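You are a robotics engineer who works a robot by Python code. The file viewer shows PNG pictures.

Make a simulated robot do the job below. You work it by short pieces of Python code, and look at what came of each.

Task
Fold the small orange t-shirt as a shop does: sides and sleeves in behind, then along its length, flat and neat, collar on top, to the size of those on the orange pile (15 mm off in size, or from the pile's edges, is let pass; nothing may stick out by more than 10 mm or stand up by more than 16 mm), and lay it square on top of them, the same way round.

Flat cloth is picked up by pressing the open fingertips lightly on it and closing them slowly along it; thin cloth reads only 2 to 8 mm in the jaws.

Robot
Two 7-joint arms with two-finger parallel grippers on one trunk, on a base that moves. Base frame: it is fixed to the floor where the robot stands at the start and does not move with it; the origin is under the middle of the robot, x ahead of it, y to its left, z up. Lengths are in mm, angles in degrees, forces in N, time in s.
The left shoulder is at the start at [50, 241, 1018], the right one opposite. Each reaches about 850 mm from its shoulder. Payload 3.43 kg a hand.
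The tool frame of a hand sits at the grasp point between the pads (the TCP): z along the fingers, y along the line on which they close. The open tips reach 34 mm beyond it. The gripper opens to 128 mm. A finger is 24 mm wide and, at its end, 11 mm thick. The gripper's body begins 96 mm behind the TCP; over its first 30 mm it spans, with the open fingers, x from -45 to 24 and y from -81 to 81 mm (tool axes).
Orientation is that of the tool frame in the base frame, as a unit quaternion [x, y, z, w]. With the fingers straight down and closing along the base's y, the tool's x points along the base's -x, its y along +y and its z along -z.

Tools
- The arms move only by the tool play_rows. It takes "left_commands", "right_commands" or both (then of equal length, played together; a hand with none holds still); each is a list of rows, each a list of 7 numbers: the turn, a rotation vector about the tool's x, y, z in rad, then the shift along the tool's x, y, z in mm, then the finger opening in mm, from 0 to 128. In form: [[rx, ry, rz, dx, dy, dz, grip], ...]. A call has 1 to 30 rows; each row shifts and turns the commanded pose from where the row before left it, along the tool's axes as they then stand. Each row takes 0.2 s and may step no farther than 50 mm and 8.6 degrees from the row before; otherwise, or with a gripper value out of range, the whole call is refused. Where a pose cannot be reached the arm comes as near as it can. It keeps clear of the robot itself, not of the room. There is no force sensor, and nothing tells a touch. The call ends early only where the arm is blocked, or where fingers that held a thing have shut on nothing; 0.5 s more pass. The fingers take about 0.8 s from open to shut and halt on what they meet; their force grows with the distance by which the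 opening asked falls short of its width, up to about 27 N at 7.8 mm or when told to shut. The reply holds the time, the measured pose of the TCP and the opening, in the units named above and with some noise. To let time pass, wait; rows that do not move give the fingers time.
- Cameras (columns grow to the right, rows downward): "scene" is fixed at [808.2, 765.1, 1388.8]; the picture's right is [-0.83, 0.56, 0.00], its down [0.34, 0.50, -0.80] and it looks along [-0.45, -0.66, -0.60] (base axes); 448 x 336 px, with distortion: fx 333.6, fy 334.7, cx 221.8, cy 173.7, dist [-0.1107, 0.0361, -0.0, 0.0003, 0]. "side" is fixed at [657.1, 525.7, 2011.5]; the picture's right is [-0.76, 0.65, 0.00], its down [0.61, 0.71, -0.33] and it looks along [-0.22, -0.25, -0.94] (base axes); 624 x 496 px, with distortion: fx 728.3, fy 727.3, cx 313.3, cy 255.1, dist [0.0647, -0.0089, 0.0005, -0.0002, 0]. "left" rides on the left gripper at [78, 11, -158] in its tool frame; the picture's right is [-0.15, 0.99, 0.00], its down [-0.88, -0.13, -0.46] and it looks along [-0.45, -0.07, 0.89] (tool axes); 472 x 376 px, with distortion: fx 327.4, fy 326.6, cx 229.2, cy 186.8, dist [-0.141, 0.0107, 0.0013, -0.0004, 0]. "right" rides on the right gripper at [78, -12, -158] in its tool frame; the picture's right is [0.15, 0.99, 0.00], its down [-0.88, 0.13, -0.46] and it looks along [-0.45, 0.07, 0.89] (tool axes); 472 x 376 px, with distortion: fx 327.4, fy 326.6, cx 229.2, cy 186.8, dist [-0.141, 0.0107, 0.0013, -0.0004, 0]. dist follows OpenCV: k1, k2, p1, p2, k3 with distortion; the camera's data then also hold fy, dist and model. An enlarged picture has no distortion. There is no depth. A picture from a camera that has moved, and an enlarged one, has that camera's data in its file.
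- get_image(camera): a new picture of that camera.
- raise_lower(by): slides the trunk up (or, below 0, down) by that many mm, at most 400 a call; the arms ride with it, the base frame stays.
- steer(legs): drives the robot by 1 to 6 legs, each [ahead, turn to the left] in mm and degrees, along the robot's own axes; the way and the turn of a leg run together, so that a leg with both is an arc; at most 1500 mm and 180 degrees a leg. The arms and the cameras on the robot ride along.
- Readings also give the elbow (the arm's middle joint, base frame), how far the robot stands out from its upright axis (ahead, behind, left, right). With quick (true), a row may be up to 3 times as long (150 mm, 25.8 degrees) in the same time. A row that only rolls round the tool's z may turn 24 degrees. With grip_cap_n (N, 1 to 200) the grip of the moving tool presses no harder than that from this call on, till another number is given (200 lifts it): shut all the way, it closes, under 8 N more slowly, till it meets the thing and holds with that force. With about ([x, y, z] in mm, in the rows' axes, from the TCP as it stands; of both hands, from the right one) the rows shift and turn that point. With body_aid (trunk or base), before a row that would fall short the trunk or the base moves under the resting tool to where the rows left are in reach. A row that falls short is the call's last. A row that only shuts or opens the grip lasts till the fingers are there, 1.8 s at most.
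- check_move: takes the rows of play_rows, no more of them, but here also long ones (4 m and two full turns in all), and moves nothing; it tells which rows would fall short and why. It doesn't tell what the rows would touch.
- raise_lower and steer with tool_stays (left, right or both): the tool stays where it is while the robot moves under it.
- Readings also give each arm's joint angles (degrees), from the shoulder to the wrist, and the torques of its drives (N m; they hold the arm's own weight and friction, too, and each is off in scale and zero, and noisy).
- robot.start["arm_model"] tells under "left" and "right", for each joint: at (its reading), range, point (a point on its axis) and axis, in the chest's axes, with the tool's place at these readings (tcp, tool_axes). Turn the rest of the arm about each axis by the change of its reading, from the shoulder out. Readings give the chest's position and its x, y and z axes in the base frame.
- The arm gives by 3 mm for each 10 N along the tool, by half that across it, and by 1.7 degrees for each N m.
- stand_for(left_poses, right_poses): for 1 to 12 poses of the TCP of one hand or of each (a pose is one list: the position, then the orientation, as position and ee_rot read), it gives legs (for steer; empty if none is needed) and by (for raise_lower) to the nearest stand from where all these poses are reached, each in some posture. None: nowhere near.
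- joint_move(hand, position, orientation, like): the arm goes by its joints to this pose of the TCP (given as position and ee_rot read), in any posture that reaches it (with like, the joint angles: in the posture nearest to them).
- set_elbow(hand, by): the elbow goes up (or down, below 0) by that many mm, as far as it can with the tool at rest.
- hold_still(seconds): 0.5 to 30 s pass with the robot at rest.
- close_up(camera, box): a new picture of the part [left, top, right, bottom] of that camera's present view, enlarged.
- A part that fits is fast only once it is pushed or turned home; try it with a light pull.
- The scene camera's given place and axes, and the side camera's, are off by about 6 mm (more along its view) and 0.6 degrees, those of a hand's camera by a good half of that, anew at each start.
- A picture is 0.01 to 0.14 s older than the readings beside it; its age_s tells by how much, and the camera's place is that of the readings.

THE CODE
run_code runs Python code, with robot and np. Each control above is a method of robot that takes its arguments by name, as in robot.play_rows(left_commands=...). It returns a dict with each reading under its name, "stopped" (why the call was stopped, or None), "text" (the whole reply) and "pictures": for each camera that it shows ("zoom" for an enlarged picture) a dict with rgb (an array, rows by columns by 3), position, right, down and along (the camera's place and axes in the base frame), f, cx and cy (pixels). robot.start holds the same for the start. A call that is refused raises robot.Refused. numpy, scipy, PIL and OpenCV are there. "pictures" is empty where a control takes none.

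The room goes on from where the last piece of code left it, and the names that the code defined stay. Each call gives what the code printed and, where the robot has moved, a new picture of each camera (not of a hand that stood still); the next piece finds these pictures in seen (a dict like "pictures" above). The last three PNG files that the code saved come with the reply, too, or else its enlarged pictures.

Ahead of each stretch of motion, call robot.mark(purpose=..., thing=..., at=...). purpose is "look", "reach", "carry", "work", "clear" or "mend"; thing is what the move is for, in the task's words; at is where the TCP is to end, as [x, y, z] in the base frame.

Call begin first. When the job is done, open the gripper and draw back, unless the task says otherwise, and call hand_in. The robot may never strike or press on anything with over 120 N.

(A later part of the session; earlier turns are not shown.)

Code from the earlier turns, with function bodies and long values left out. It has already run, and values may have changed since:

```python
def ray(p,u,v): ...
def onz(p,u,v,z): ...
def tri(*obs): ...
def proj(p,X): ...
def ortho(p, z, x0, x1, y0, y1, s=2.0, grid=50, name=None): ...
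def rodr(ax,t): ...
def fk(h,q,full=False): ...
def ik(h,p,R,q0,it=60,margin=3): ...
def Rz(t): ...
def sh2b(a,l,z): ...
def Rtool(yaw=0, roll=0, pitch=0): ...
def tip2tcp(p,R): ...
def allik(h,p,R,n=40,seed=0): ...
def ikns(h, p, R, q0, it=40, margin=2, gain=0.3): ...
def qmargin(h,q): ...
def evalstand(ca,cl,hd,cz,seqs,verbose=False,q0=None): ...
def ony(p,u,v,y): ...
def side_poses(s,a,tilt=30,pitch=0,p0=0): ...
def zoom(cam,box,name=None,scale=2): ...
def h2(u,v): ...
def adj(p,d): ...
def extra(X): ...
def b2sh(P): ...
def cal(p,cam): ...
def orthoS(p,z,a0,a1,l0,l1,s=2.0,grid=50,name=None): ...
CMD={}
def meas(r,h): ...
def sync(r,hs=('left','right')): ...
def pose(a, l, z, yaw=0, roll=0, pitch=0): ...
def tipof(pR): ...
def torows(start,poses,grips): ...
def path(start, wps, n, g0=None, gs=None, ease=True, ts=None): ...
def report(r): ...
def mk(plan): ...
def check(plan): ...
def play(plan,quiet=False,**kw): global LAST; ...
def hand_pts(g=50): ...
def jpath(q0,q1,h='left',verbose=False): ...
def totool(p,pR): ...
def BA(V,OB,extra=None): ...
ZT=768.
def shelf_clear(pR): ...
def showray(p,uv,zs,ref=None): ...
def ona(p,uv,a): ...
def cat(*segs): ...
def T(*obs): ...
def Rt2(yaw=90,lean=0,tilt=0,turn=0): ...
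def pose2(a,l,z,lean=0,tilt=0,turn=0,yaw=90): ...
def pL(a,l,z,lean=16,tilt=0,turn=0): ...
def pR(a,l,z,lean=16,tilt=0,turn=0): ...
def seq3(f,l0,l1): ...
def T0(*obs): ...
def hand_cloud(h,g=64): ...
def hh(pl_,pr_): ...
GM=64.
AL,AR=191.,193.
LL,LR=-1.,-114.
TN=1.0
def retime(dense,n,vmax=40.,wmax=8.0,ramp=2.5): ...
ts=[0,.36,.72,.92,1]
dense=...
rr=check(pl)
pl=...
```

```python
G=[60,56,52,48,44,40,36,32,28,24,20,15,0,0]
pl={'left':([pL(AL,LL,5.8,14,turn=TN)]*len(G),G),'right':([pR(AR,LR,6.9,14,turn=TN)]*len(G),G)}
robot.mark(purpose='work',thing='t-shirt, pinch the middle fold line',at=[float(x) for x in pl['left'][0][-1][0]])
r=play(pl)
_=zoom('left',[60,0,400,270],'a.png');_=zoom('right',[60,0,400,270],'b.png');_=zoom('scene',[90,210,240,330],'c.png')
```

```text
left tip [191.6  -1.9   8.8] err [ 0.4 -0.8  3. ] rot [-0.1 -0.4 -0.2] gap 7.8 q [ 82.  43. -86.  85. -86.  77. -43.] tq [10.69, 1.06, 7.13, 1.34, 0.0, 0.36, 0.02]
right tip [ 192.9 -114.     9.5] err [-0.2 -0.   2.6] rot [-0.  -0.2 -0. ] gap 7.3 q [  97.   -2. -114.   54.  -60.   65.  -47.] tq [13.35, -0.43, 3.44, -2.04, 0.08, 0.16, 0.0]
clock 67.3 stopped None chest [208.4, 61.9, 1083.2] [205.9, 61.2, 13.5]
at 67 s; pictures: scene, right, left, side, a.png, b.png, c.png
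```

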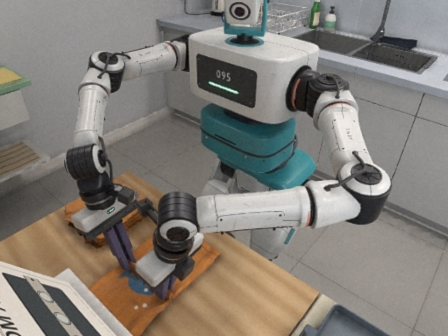

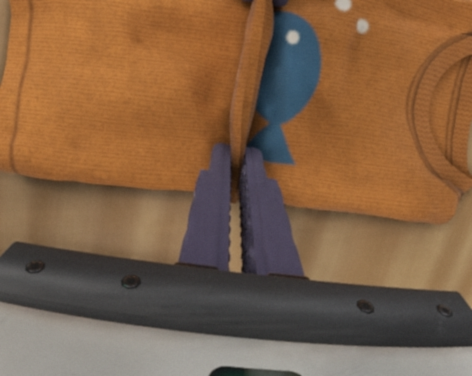

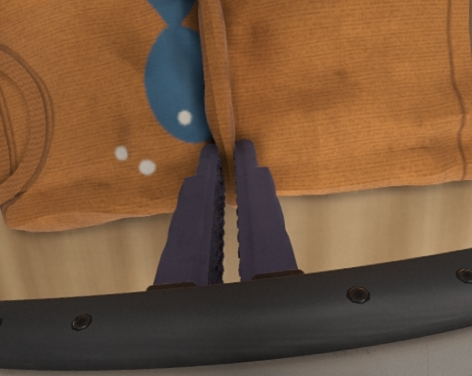

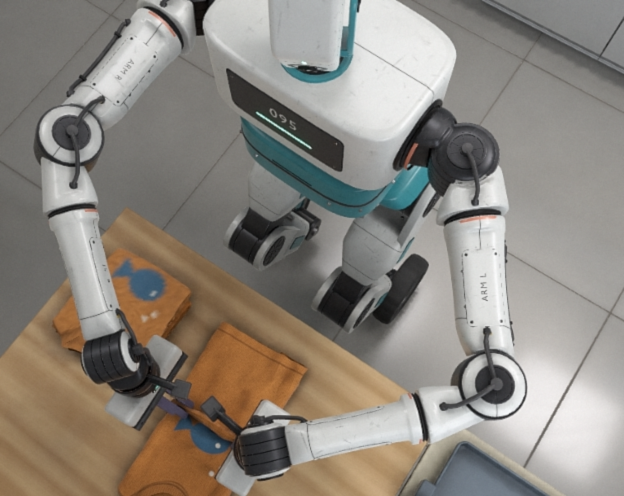

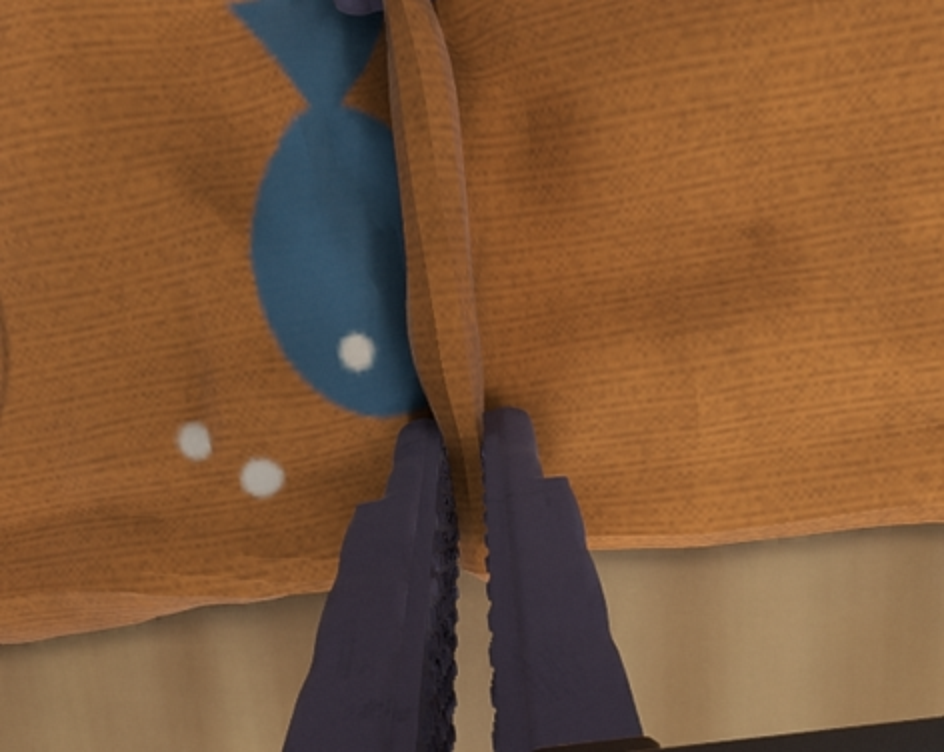

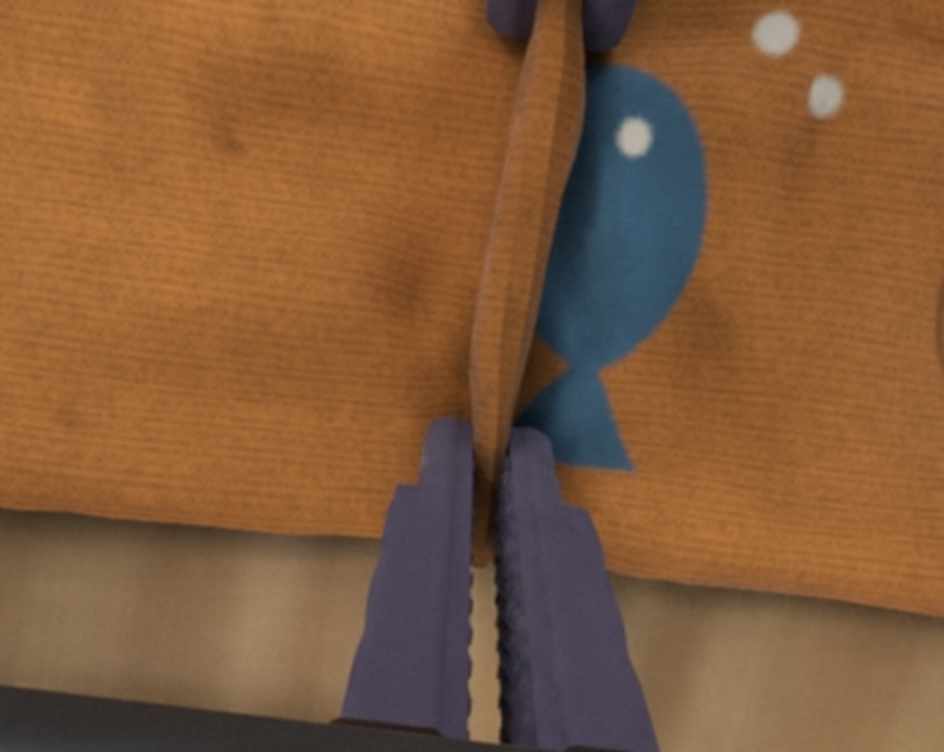

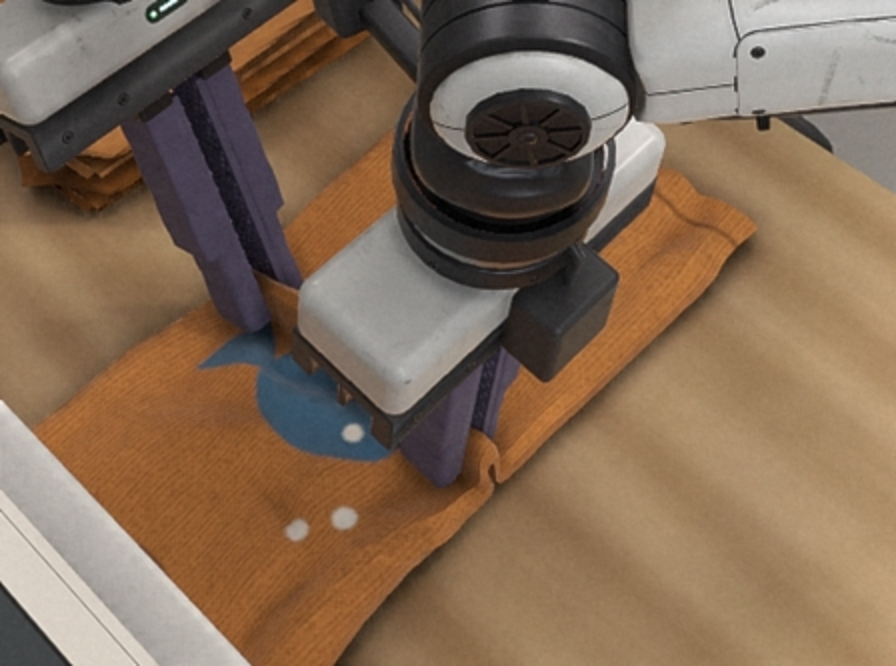

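```python
robot.mark(purpose='work',thing='t-shirt, fold along its length',at=[float(x) for x in pL(AL,LL,205,14)[0]])
r=robot.raise_lower(by=117);LAST=r
for h in CMD:CMD[h]=(CMD[h][0]+np.array([0,0,117.]),CMD[h][1])
report(r)
_=zoom('scene',[70,170,270,320],'c.png');_=zoom('left',[60,0,400,270],'a.png');_=zoom('right',[60,0,400,270],'b.png')
```

```text
left tip [190.7  -1.5 122.1] err [-0.3 -0.5 -0.7] rot [ 0.1 -0.  -0.2] gap 7.3 q [ 82.  43. -87.  85. -86.  77. -43.] tq [13.69, 1.82, 10.65, 1.61, 0.12, -0.12, 0.04]
right tip [ 193.  -114.1  123.3] err [-0.  -0.1 -0.6] rot [-0.1  0.   0.1] gap 7.0 q [  97.   -2. -115.   54.  -59.   64.  -47.] tq [16.66, 0.72, 4.91, -2.26, 0.28, 0.05, 0.04]
clock 69.2 stopped None chest [209.2, 62.2, 1200.2] [206.0, 61.2, 13.5]
at 69 s; pictures: scene, right, left, side, c.png, a.png, b.png
```

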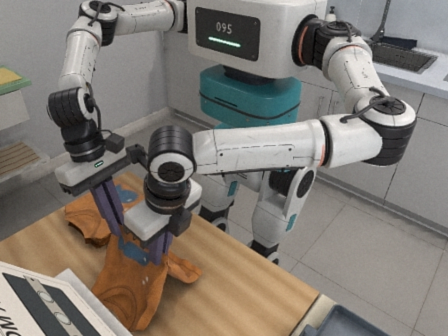

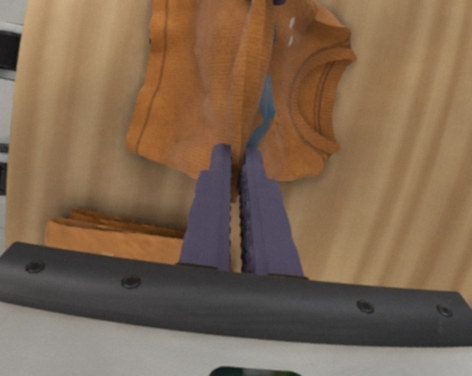

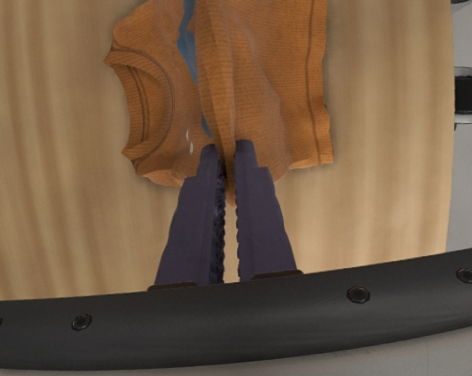

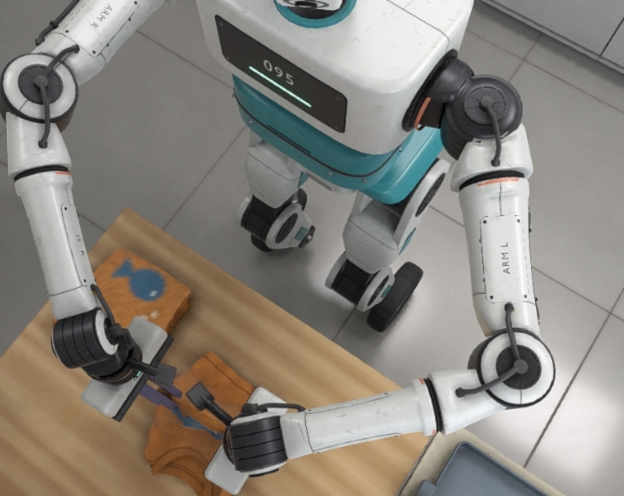

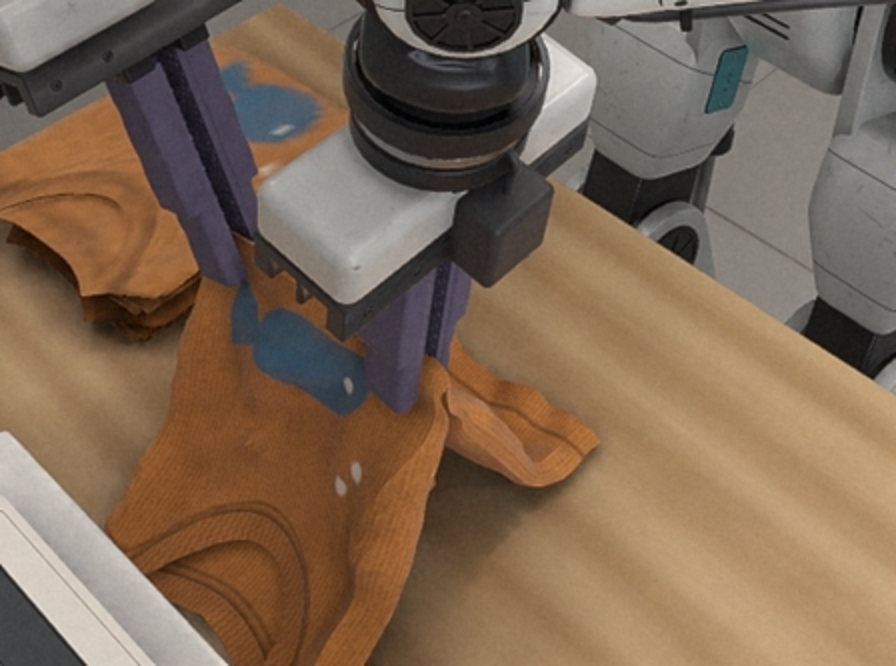

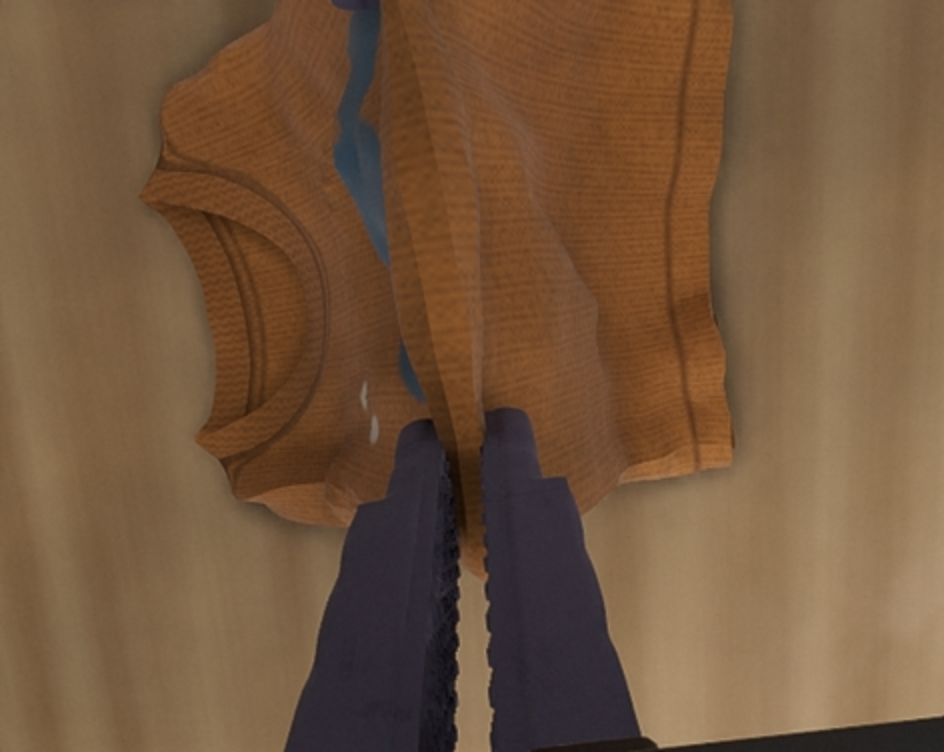

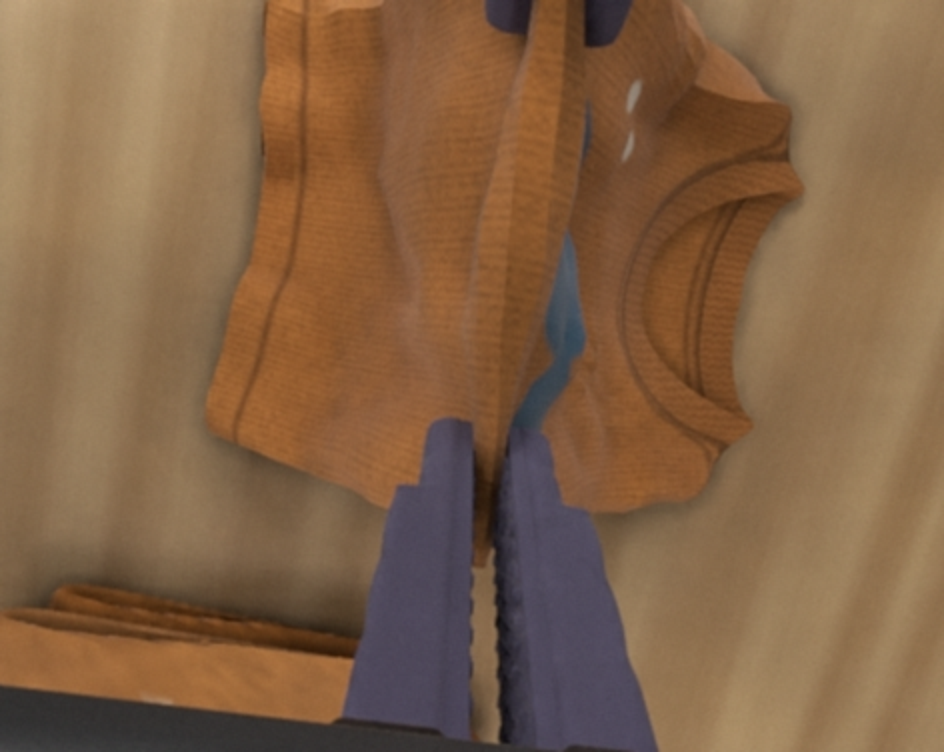

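```python
HW=56.6
def both(ac,lc,z,tilt=0,turn=TN,lean=14,dz=0.0):
    t=np.radians(turn);da=-np.sin(t)*HW;dl=np.cos(t)*HW
    return pL(ac+da,lc+dl,z-.5+dz,lean,tilt,turn),pR(ac-da,lc-dl,z+.5-dz,lean,tilt,turn)
def plan2(wps,n,g=0,ts=None,gs=None,**kw):
    B=[both(*w) for w in wps]
    dense={'left':path(CMD['left'],[b[0] for b in B],400,g,gs,ts=ts,ease=False),'right':path(CMD['right'],[b[1] for b in B],400,g,gs,ts=ts,ease=False)}
    return retime(dense,n,**kw)
pl=plan2([(192,-57.5,178),(205,-75,212),(240,-130,226)],11,ts=[0,.33,.6,1])
print([hh(a_,b_) for a_,b_ in zip(pl['left'][0],pl['right'][0])],[round(shelf_clear(p)) for p in pl['left'][0]])
rr=check(pl)
if 'every row is in reach' in rr['text']:
    robot.mark(purpose='work',thing='t-shirt, fold along its length',at=[float(x) for x in pl['left'][0][-1][0]])
    r=play(pl)
    _=zoom('scene',[20,140,230,310],'c.png');_=zoom('left',[100,0,370,230],'a.png');_=zoom('right',[100,0,370,230],'b.png')
```

```text
[26, 26, 26, 26, 26, 26, 26, 26, 26, 26, 26] [93, 92, 92, 91, 85, 76, 67, 64, 65, 67, 67]
left_commands 11 max step 20.4 0.0
right_commands 11 max step 20.4 0.0
every row is in reach
left tip [238.9 -74.1 225.4] err [-0.2 -0.8 -0.1] rot [ 0.1 -0.1 -0.2] gap 7.3 q [ 92.  26. -83.  66. -82.  88. -44.] tq [15.21, 0.04, 9.39, 0.77, 0.01, -0.33, 0.05]
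right tip [ 240.8 -186.8  225.9] err [-0.2 -0.2 -0.6] rot [-0.1  0.   0.1] gap 7.0 q [ 102.    1. -109.   41.  -56.   80.  -60.] tq [17.88, 1.01, 3.64, -2.25, 0.22, -0.05, 0.07]
clock 72.0 stopped None chest [209.1, 62.2, 1200.2] [205.9, 61.2, 13.5]
at 73 s; pictures: scene, right, left, side, c.png, a.png, b.png
```

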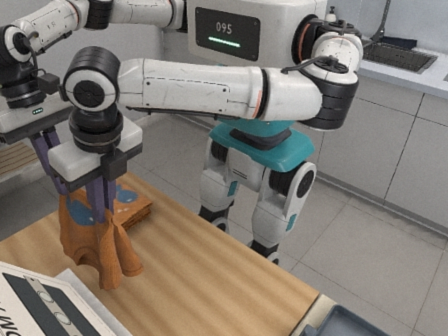

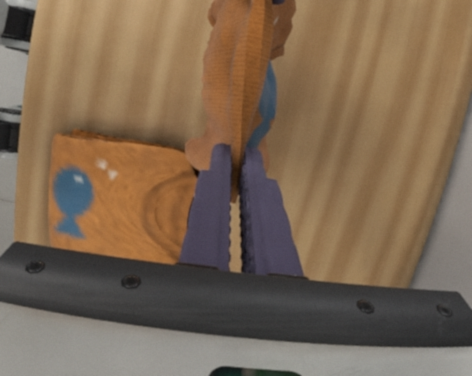

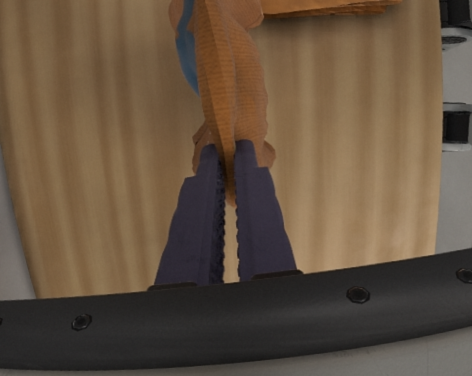

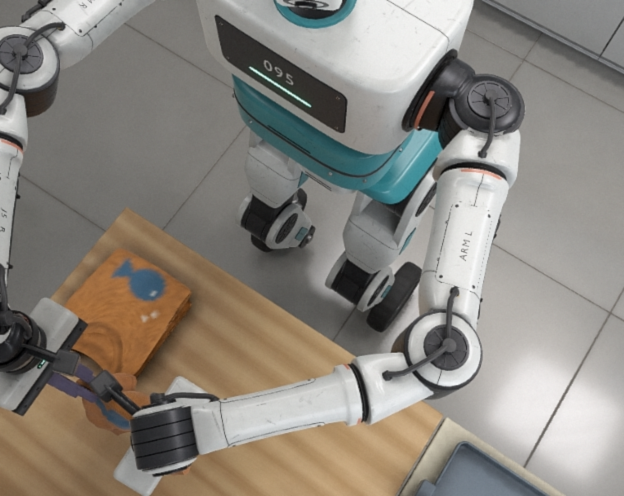

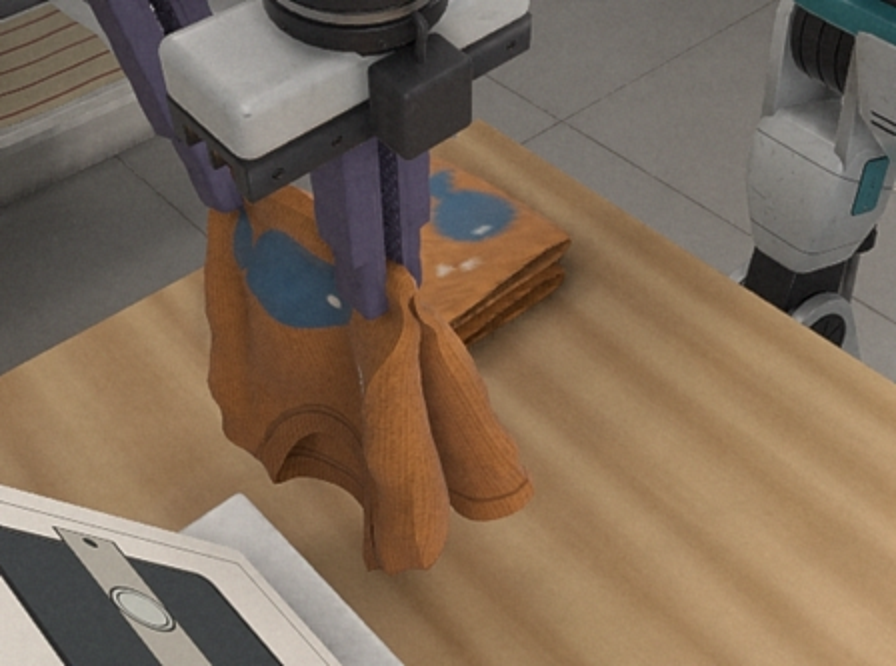

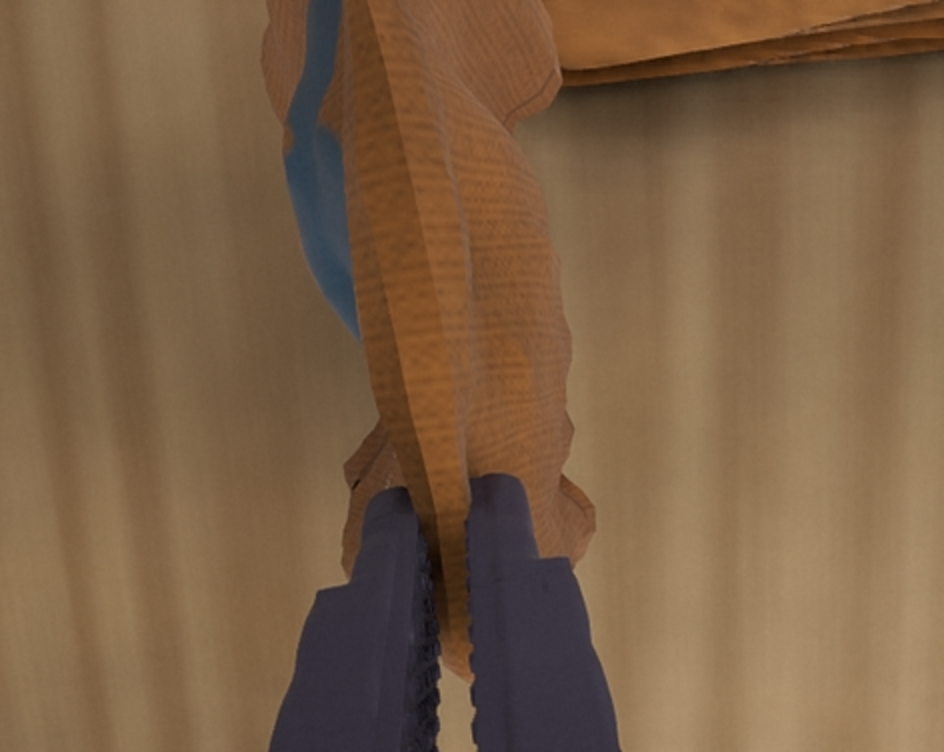

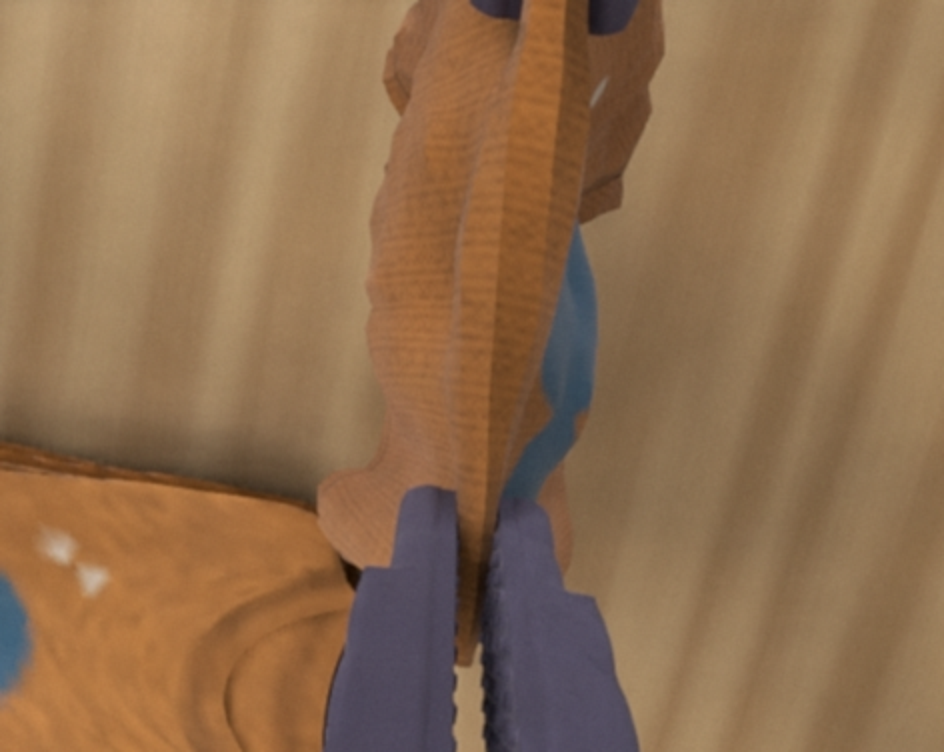

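```python
pl=plan2([(272,-215,222,5,0),(280,-280,200,8,-.7),(274,-297,172,9,-.9)],12,ts=[0,.42,.78,1])
print([hh(a_,b_) for a_,b_ in zip(pl['left'][0],pl['right'][0])],[round(shelf_clear(p)) for p in pl['left'][0]])
rr=check(pl)
if 'every row is in reach' in rr['text']:
    robot.mark(purpose='carry',thing='folded t-shirt, to the orange pile',at=[float(x) for x in pl['left'][0][-1][0]])
    r=play(pl)
    Z3=zoom('scene',[0,130,190,290],'c.png');Z1=zoom('left',[100,0,440,250],'a.png');Z4=zoom('right',[30,0,370,250],'b.png')
```

```text
[26, 26, 26, 26, 26, 26, 26, 26, 26, 26, 26, 26] [71, 82, 99, 113, 127, 142, 158, 176, 191, 198, 202, 203]
left_commands 12 max step 21.9 1.2
right_commands 12 max step 21.8 1.2
every row is in reach
left tip [ 275.2 -240.4  171.2] err [ 0.3  0.1 -0.3] rot [-0.1 -0.1  0.1] gap 7.2 q [ 89.  -2. -87.  42. -90.  74. -44.] tq [16.02, 0.92, 7.46, 1.42, -0.03, -0.44, -0.01]
right tip [ 273.3 -354.1  171.5] err [ 0.1 -0.6 -1. ] rot [ 0.2 -0.  -0.1] gap 7.0 q [ 100.   24. -113.   56.  -61.   66.  -70.] tq [17.29, -1.07, 4.92, -2.65, 0.2, -0.13, 0.0]
clock 75.6 stopped None chest [209.2, 62.3, 1199.8] [205.9, 61.2, 13.5]
at 76 s; pictures: scene, right, left, side, c.png, a.png, b.png
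```

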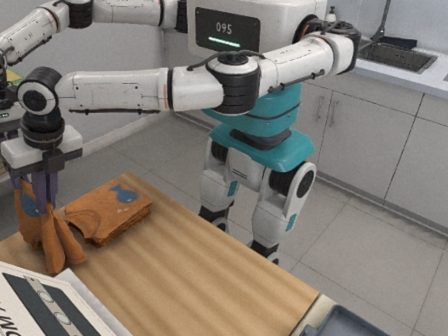

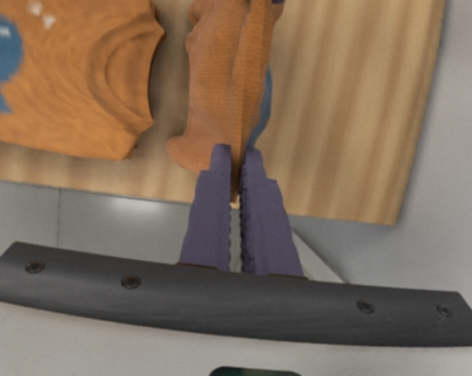

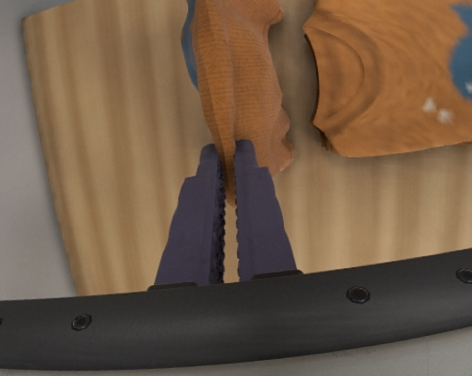

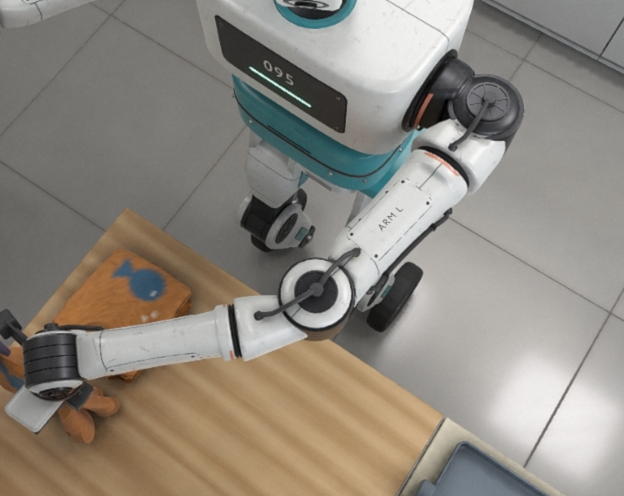

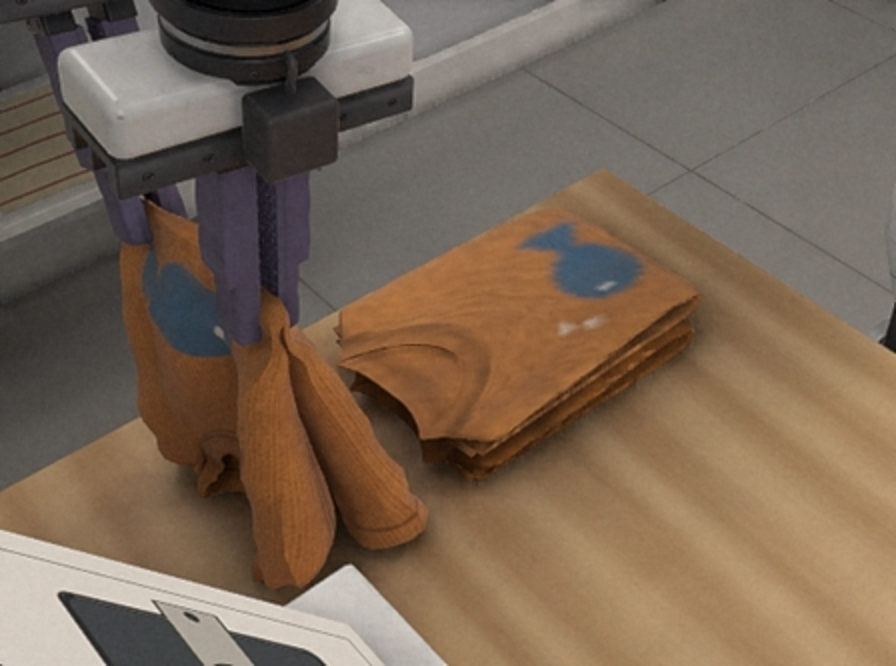

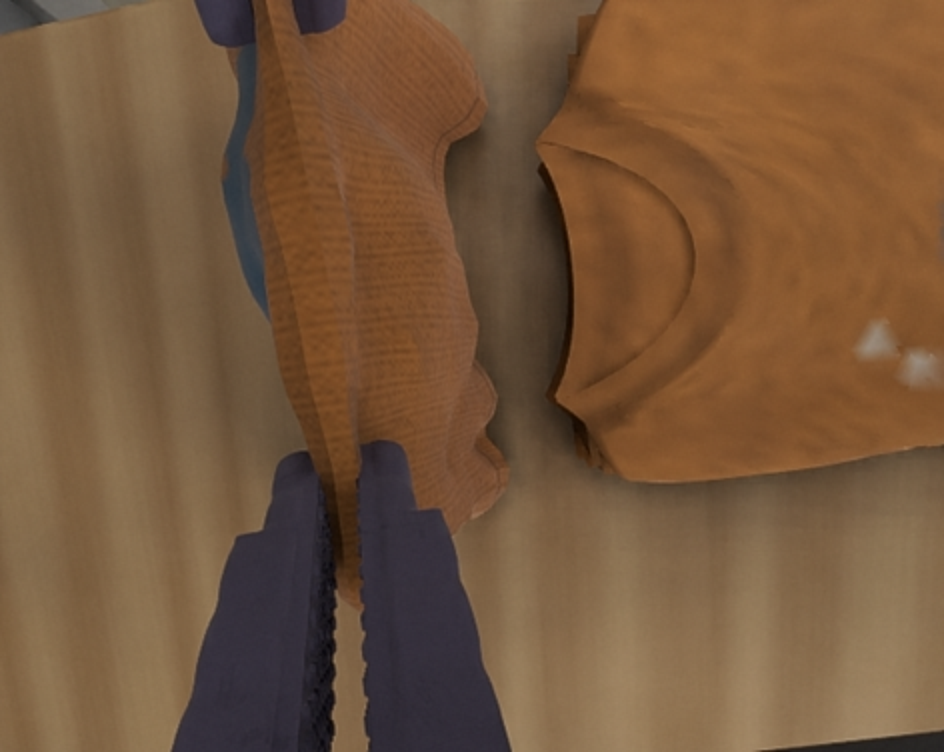

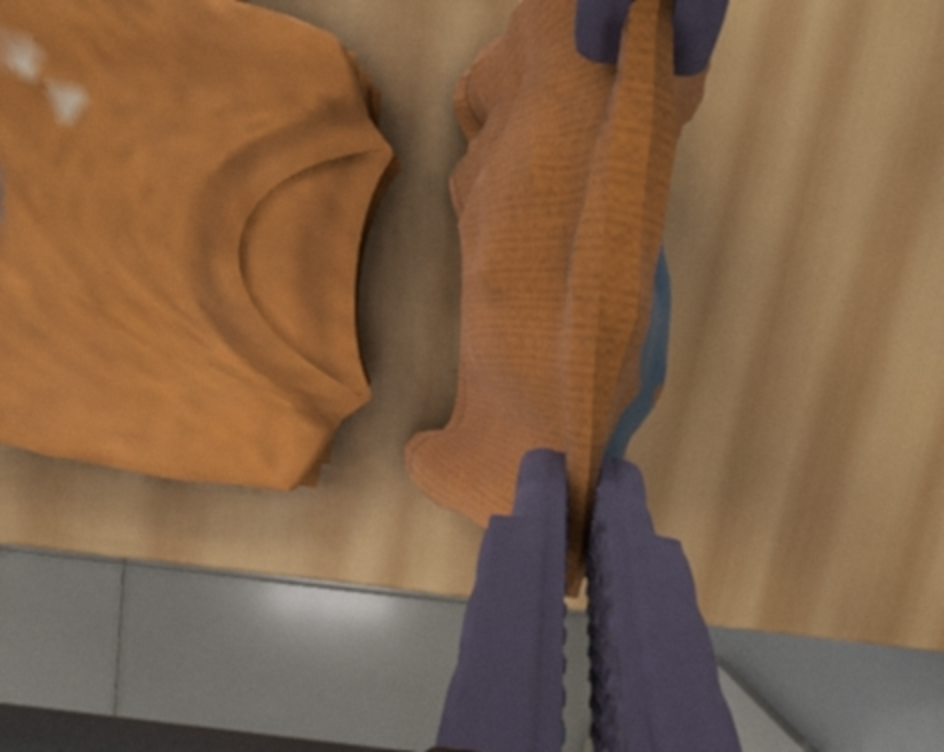

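```python
Lz,Cz,Rz4=cal(Z1,'left'),cal(Z3,'scene'),cal(Z4,'right')
print('hem left',T((Lz,(508,470)),(Cz,(428,522)),(Rz4,(454,100))))
print('hem right',T((Lz,(487,105)),(Rz4,(405,455))))
_=zoom('scene',[20,205,110,285],'c.png')
wp=[(240,-296.5,167,11,-.9),(200,-296,158,14,-.9),(160,-295,138,18,-.9),(120,-294.5,112,22,-.9)]
pl=plan2(wp,13)
rr=check(pl)
B=[both(*w) for w in wp+[(80,-294,82,27,-.9),(45,-293.5,52,30,-.9),(25,-293.5,75,28,-.9)]]
_=check({'left':([b[0] for b in B],[0]*len(B)),'right':([b[1] for b in B],[0]*len(B))})
```

```text
hem left (array([ 237.8, -218.2,   -3. ]), array([2.1, 1.6, 2.4]))
hem right (array([ 228.7, -373. ,  -32.3]), array([0.9, 0.9]))
left_commands 13 max step 17.8 1.5
right_commands 13 max step 17.8 1.5
every row is in reach
left_commands 7 max step 52.8 5.0
right_commands 7 max step 52.8 5.0
every row is in reach
at 76 s; pictures: scene, side, c.png
```

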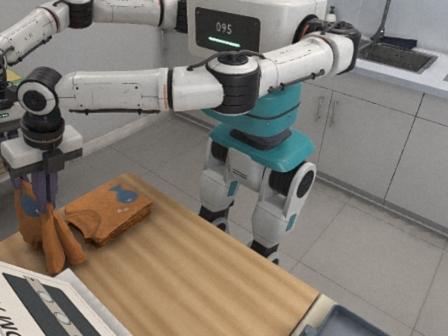

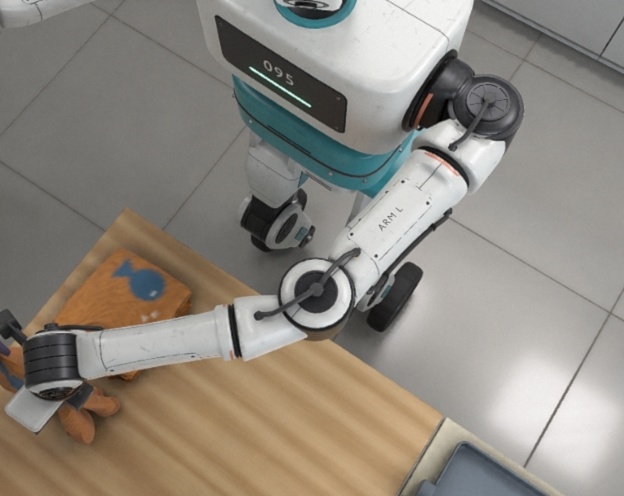

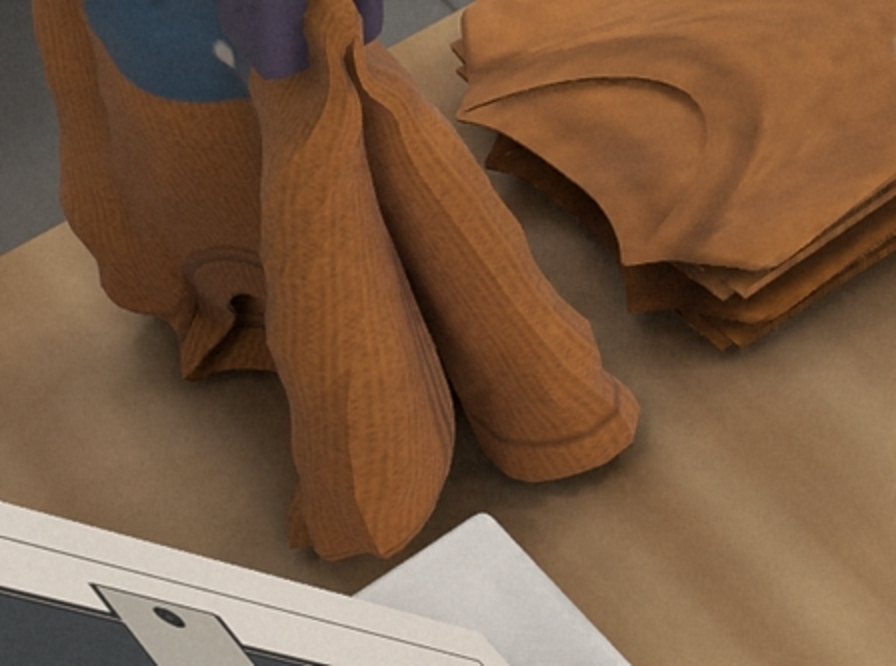

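```python
robot.mark(purpose='carry',thing='folded t-shirt, lay it on the orange pile',at=[float(x) for x in pl['left'][0][-1][0]])
r=play(pl)
Z3=zoom('scene',[20,150,180,280],'c.png');Z1=zoom('left',[0,0,400,270],'a.png');Z4=zoom('right',[70,0,470,270],'b.png')
```

```text
left tip [ 120.5 -238.4  110.8] err [-0.4 -0.5 -0.7] rot [ 0.  -0.2 -0. ] gap 7.2 q [  87.   14. -102.  102. -120.   67.    8.] tq [12.16, -0.25, 10.19, 1.33, -0.48, -0.1, 0.07]
right tip [ 119.  -351.7  112.1] err [-0.1 -0.7 -0.4] rot [0.1 0.2 0. ] gap 6.9 q [ 105.   52. -123.  116. -106.   44.  -26.] tq [11.69, -1.81, 5.91, -0.76, -0.06, -0.28, -0.03]
clock 79.5 stopped None chest [209.1, 62.2, 1200.6] [205.9, 61.2, 13.5]
at 80 s; pictures: scene, right, left, side, c.png, a.png, b.png
```

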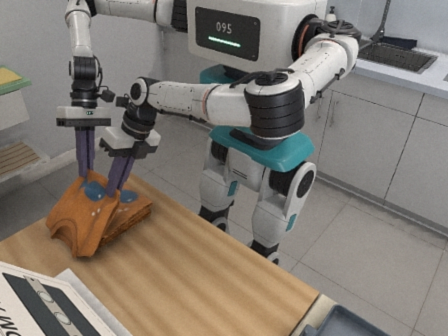

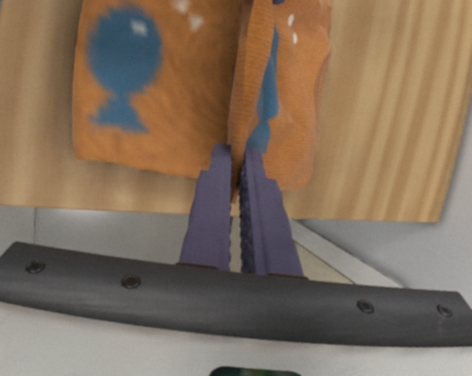

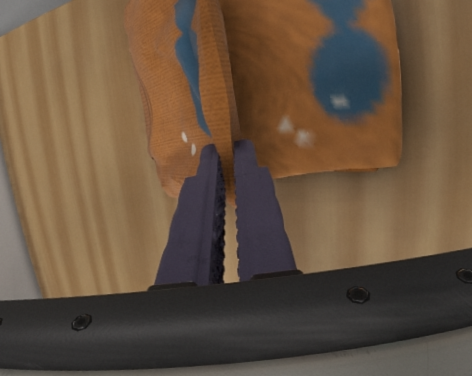

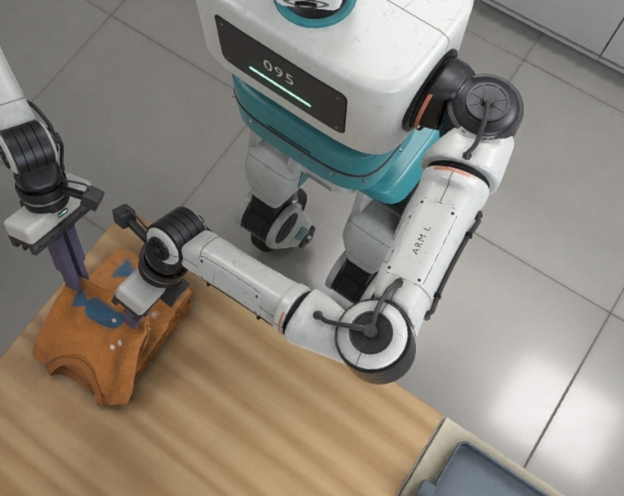

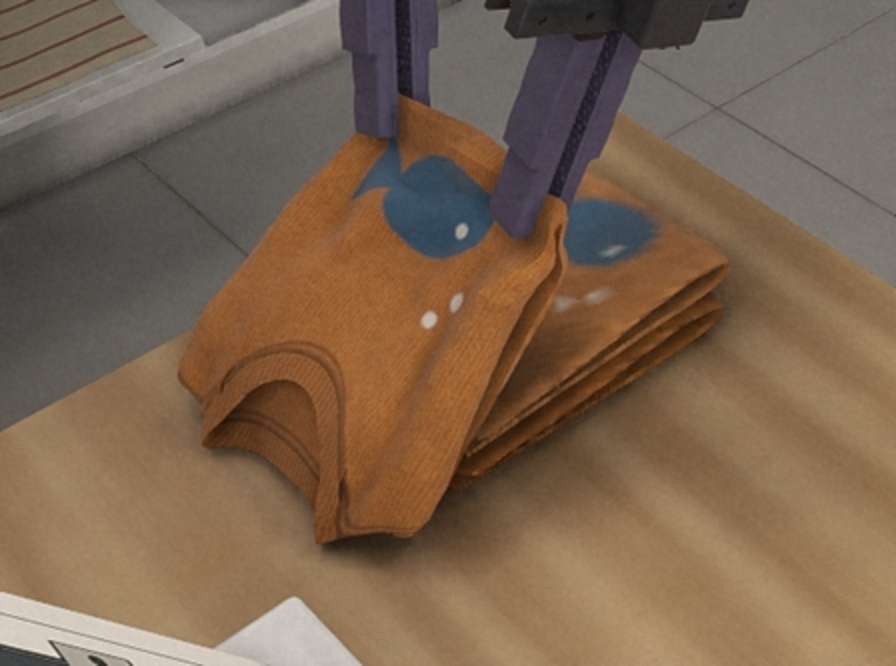

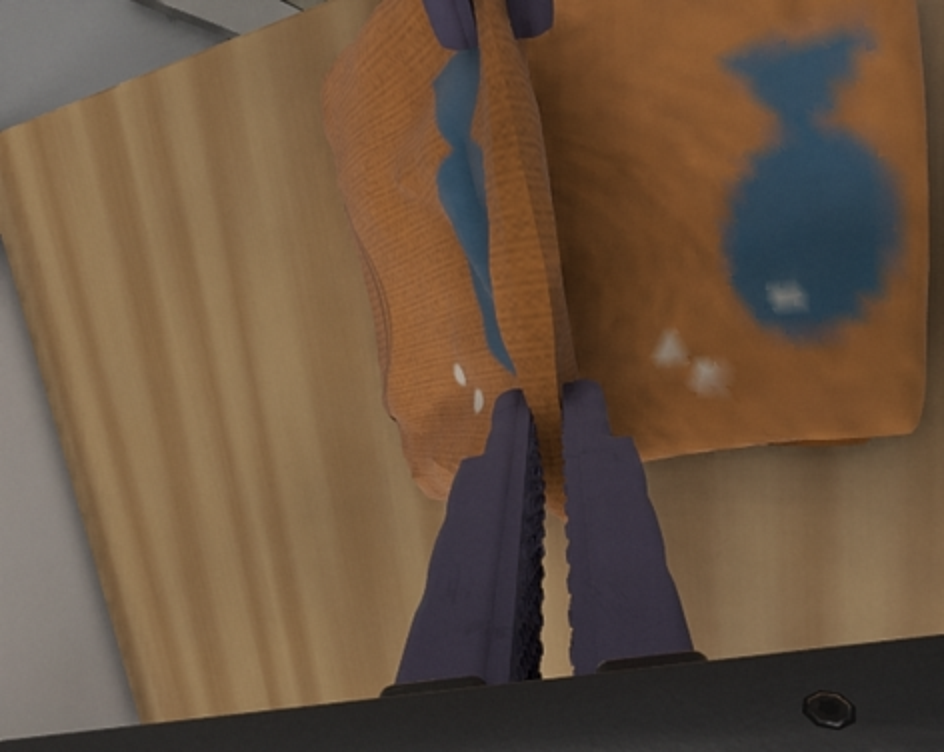

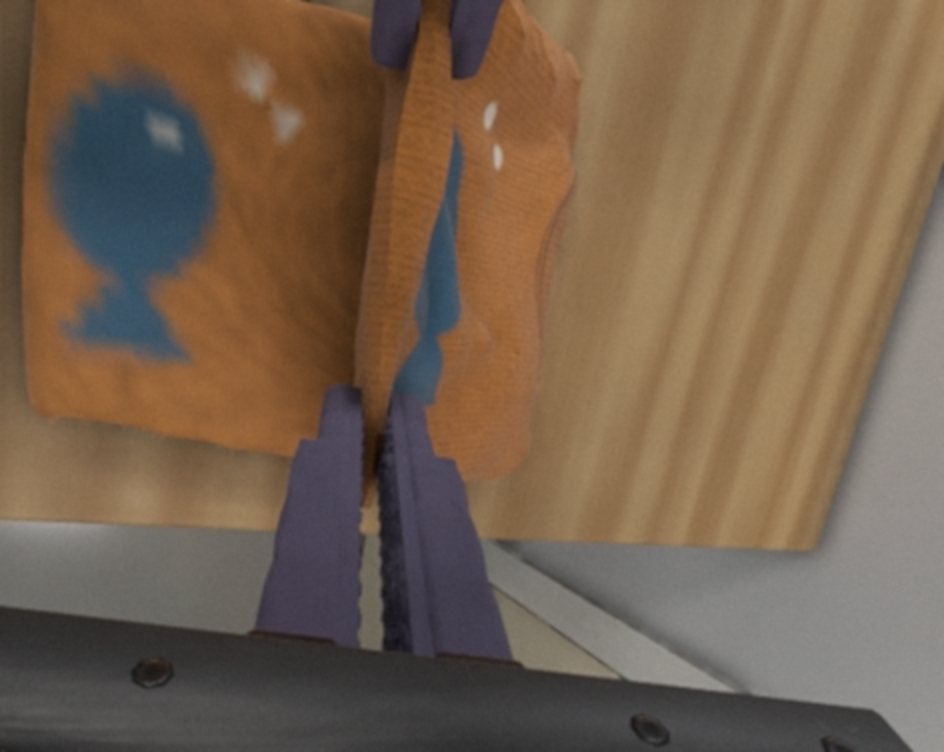

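```python
Z2=zoom('side',[15,265,195,420],'a.png',1.5);Z3b=zoom('scene',[35,200,125,270],'b.png')
Lz=cal(Z1,'left');print('pile eye',b2sh(onz(Lz,*h2(786,296),802.3)),b2sh(onz(cal(Z4,'right'),*h2(164,131),802.3)))
_=orthoS(cal(Z2,'side'),798,0,300,-420,-170,3,20,'c.png')
```

```text
pile eye [  61.1  -262.76  802.3 ] [  59.03 -265.81  802.3 ]
at 80 s; pictures: a.png, b.png, c.png
```

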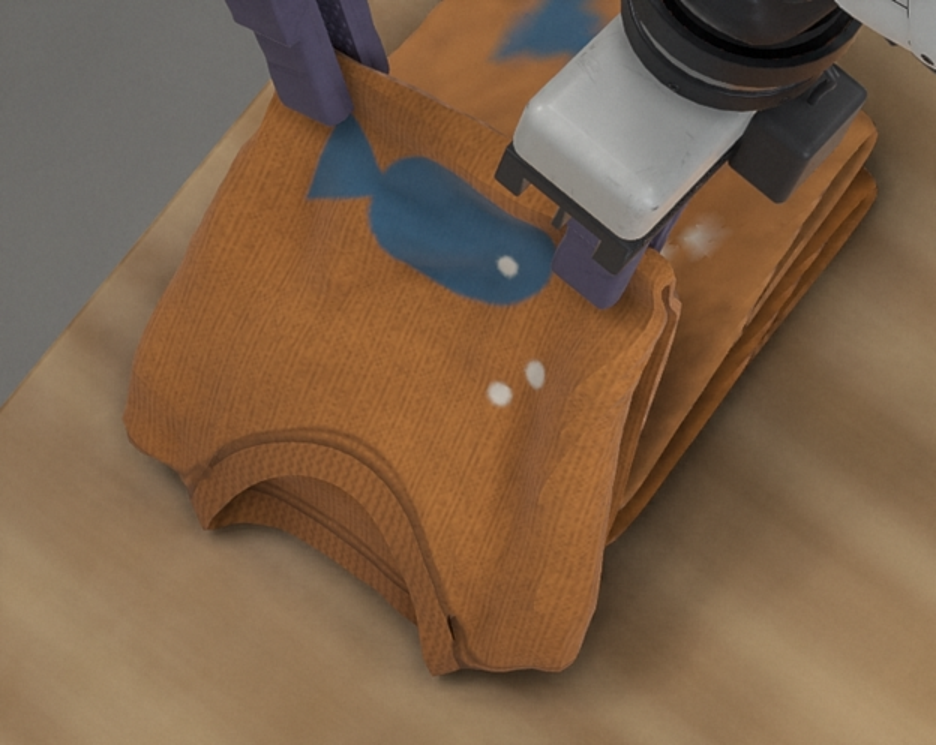

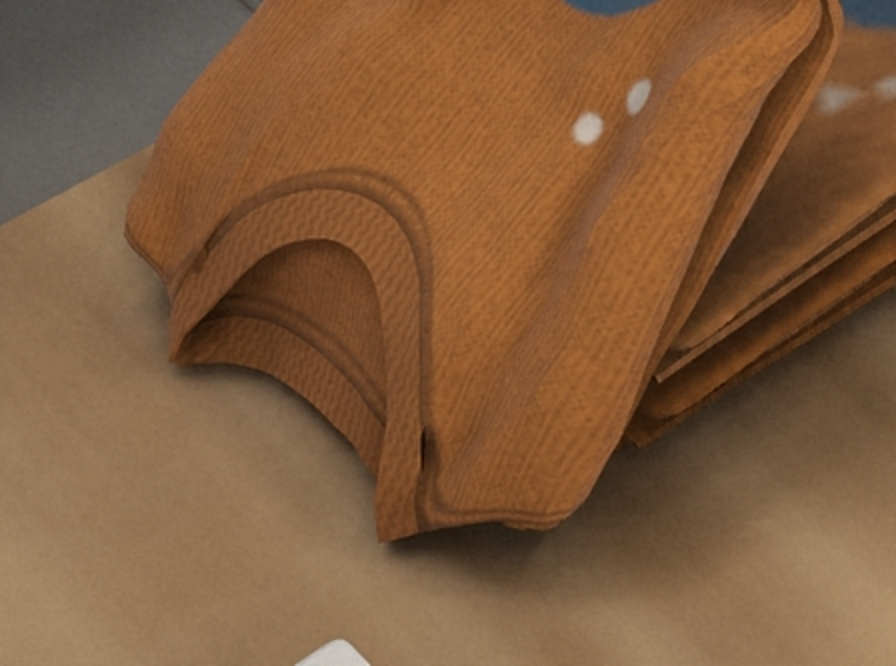

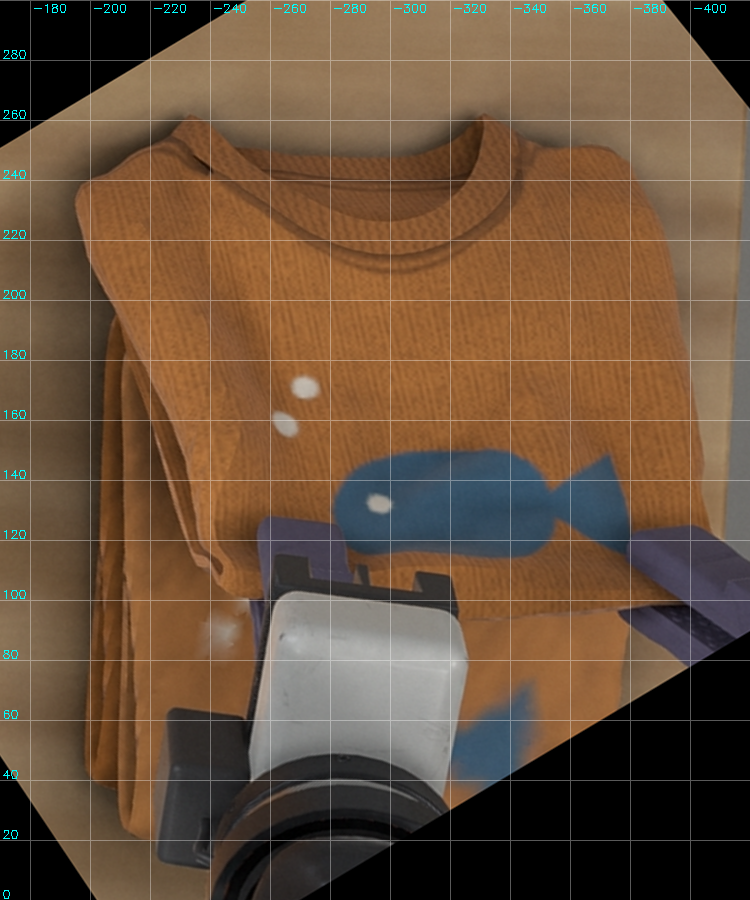

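```python
Sz,Cz=cal(Z2,'side'),cal(Z3b,'scene');Rz4=cal(Z4,'right')
def h15(u,v):return ((u+.5)/1.5-.5,(v+.5)/1.5-.5)
for nm,s_,c_ in (('collar L',(436,675),(379,542)),('collar R',(205,530),(171,362)),('shoulder L',(570,667),(568,518)),('shoulder R',(124,415),(125,232)),('neck front',(317,490),(330,241)),('bub2',(499,394),(588,128)),('bub1',(535,374),(638,97))):
    print(nm,T0((Sz,*h15(*s_)),(Cz,*h2(*c_))))
print('L sh, hand cams',T0((Lz,*h2(428,497)),(Sz,*h15(570,667)),(Rz4,*h2(578,62))))
for uv in ((528,440),(515,474),(490,480)):print([b2sh(onz(Rz4,*h2(*uv),ZT+z))[:2].round() for z in(20,35,50)])
for uv in ((428,497),(445,500)):print([b2sh(onz(Lz,*h2(*uv),ZT+z))[:2].round() for z in(20,35,50)])
```

```text
collar L (array([ 262.4, -241.6,    2.5]), array([0.5, 0.5]))
collar R (array([ 263.2, -342.4,    1.2]), array([0.1, 0.1]))
shoulder L (array([ 234.6, -197.7,   18. ]), array([1., 1.]))
shoulder R (array([ 246.3, -390.6,    7.5]), array([1.4, 1.4]))
neck front (array([ 229.8, -298. ,   49.1]), array([1.1, 1.1]))
bub2 (array([ 172.5, -256.7,   71.7]), array([0.1, 0.1]))
bub1 (array([ 161.2, -247.6,   79.9]), array([0.1, 0.1]))
L sh, hand cams (array([ 235.5, -195.8,   25.9]), array([1.4, 0.2, 1.3]))
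[array([ 252., -371.]), array([ 240., -368.]), array([ 228., -365.])]
[array([ 248., -389.]), array([ 236., -386.]), array([ 224., -382.])]
[array([ 233., -393.]), array([ 222., -389.]), array([ 211., -385.])]
[array([ 240., -193.]), array([ 229., -197.]), array([ 217., -201.])]
[array([ 230., -191.]), array([ 219., -195.]), array([ 209., -199.])]
at 80 s; pictures: none, as the robot has not moved
```

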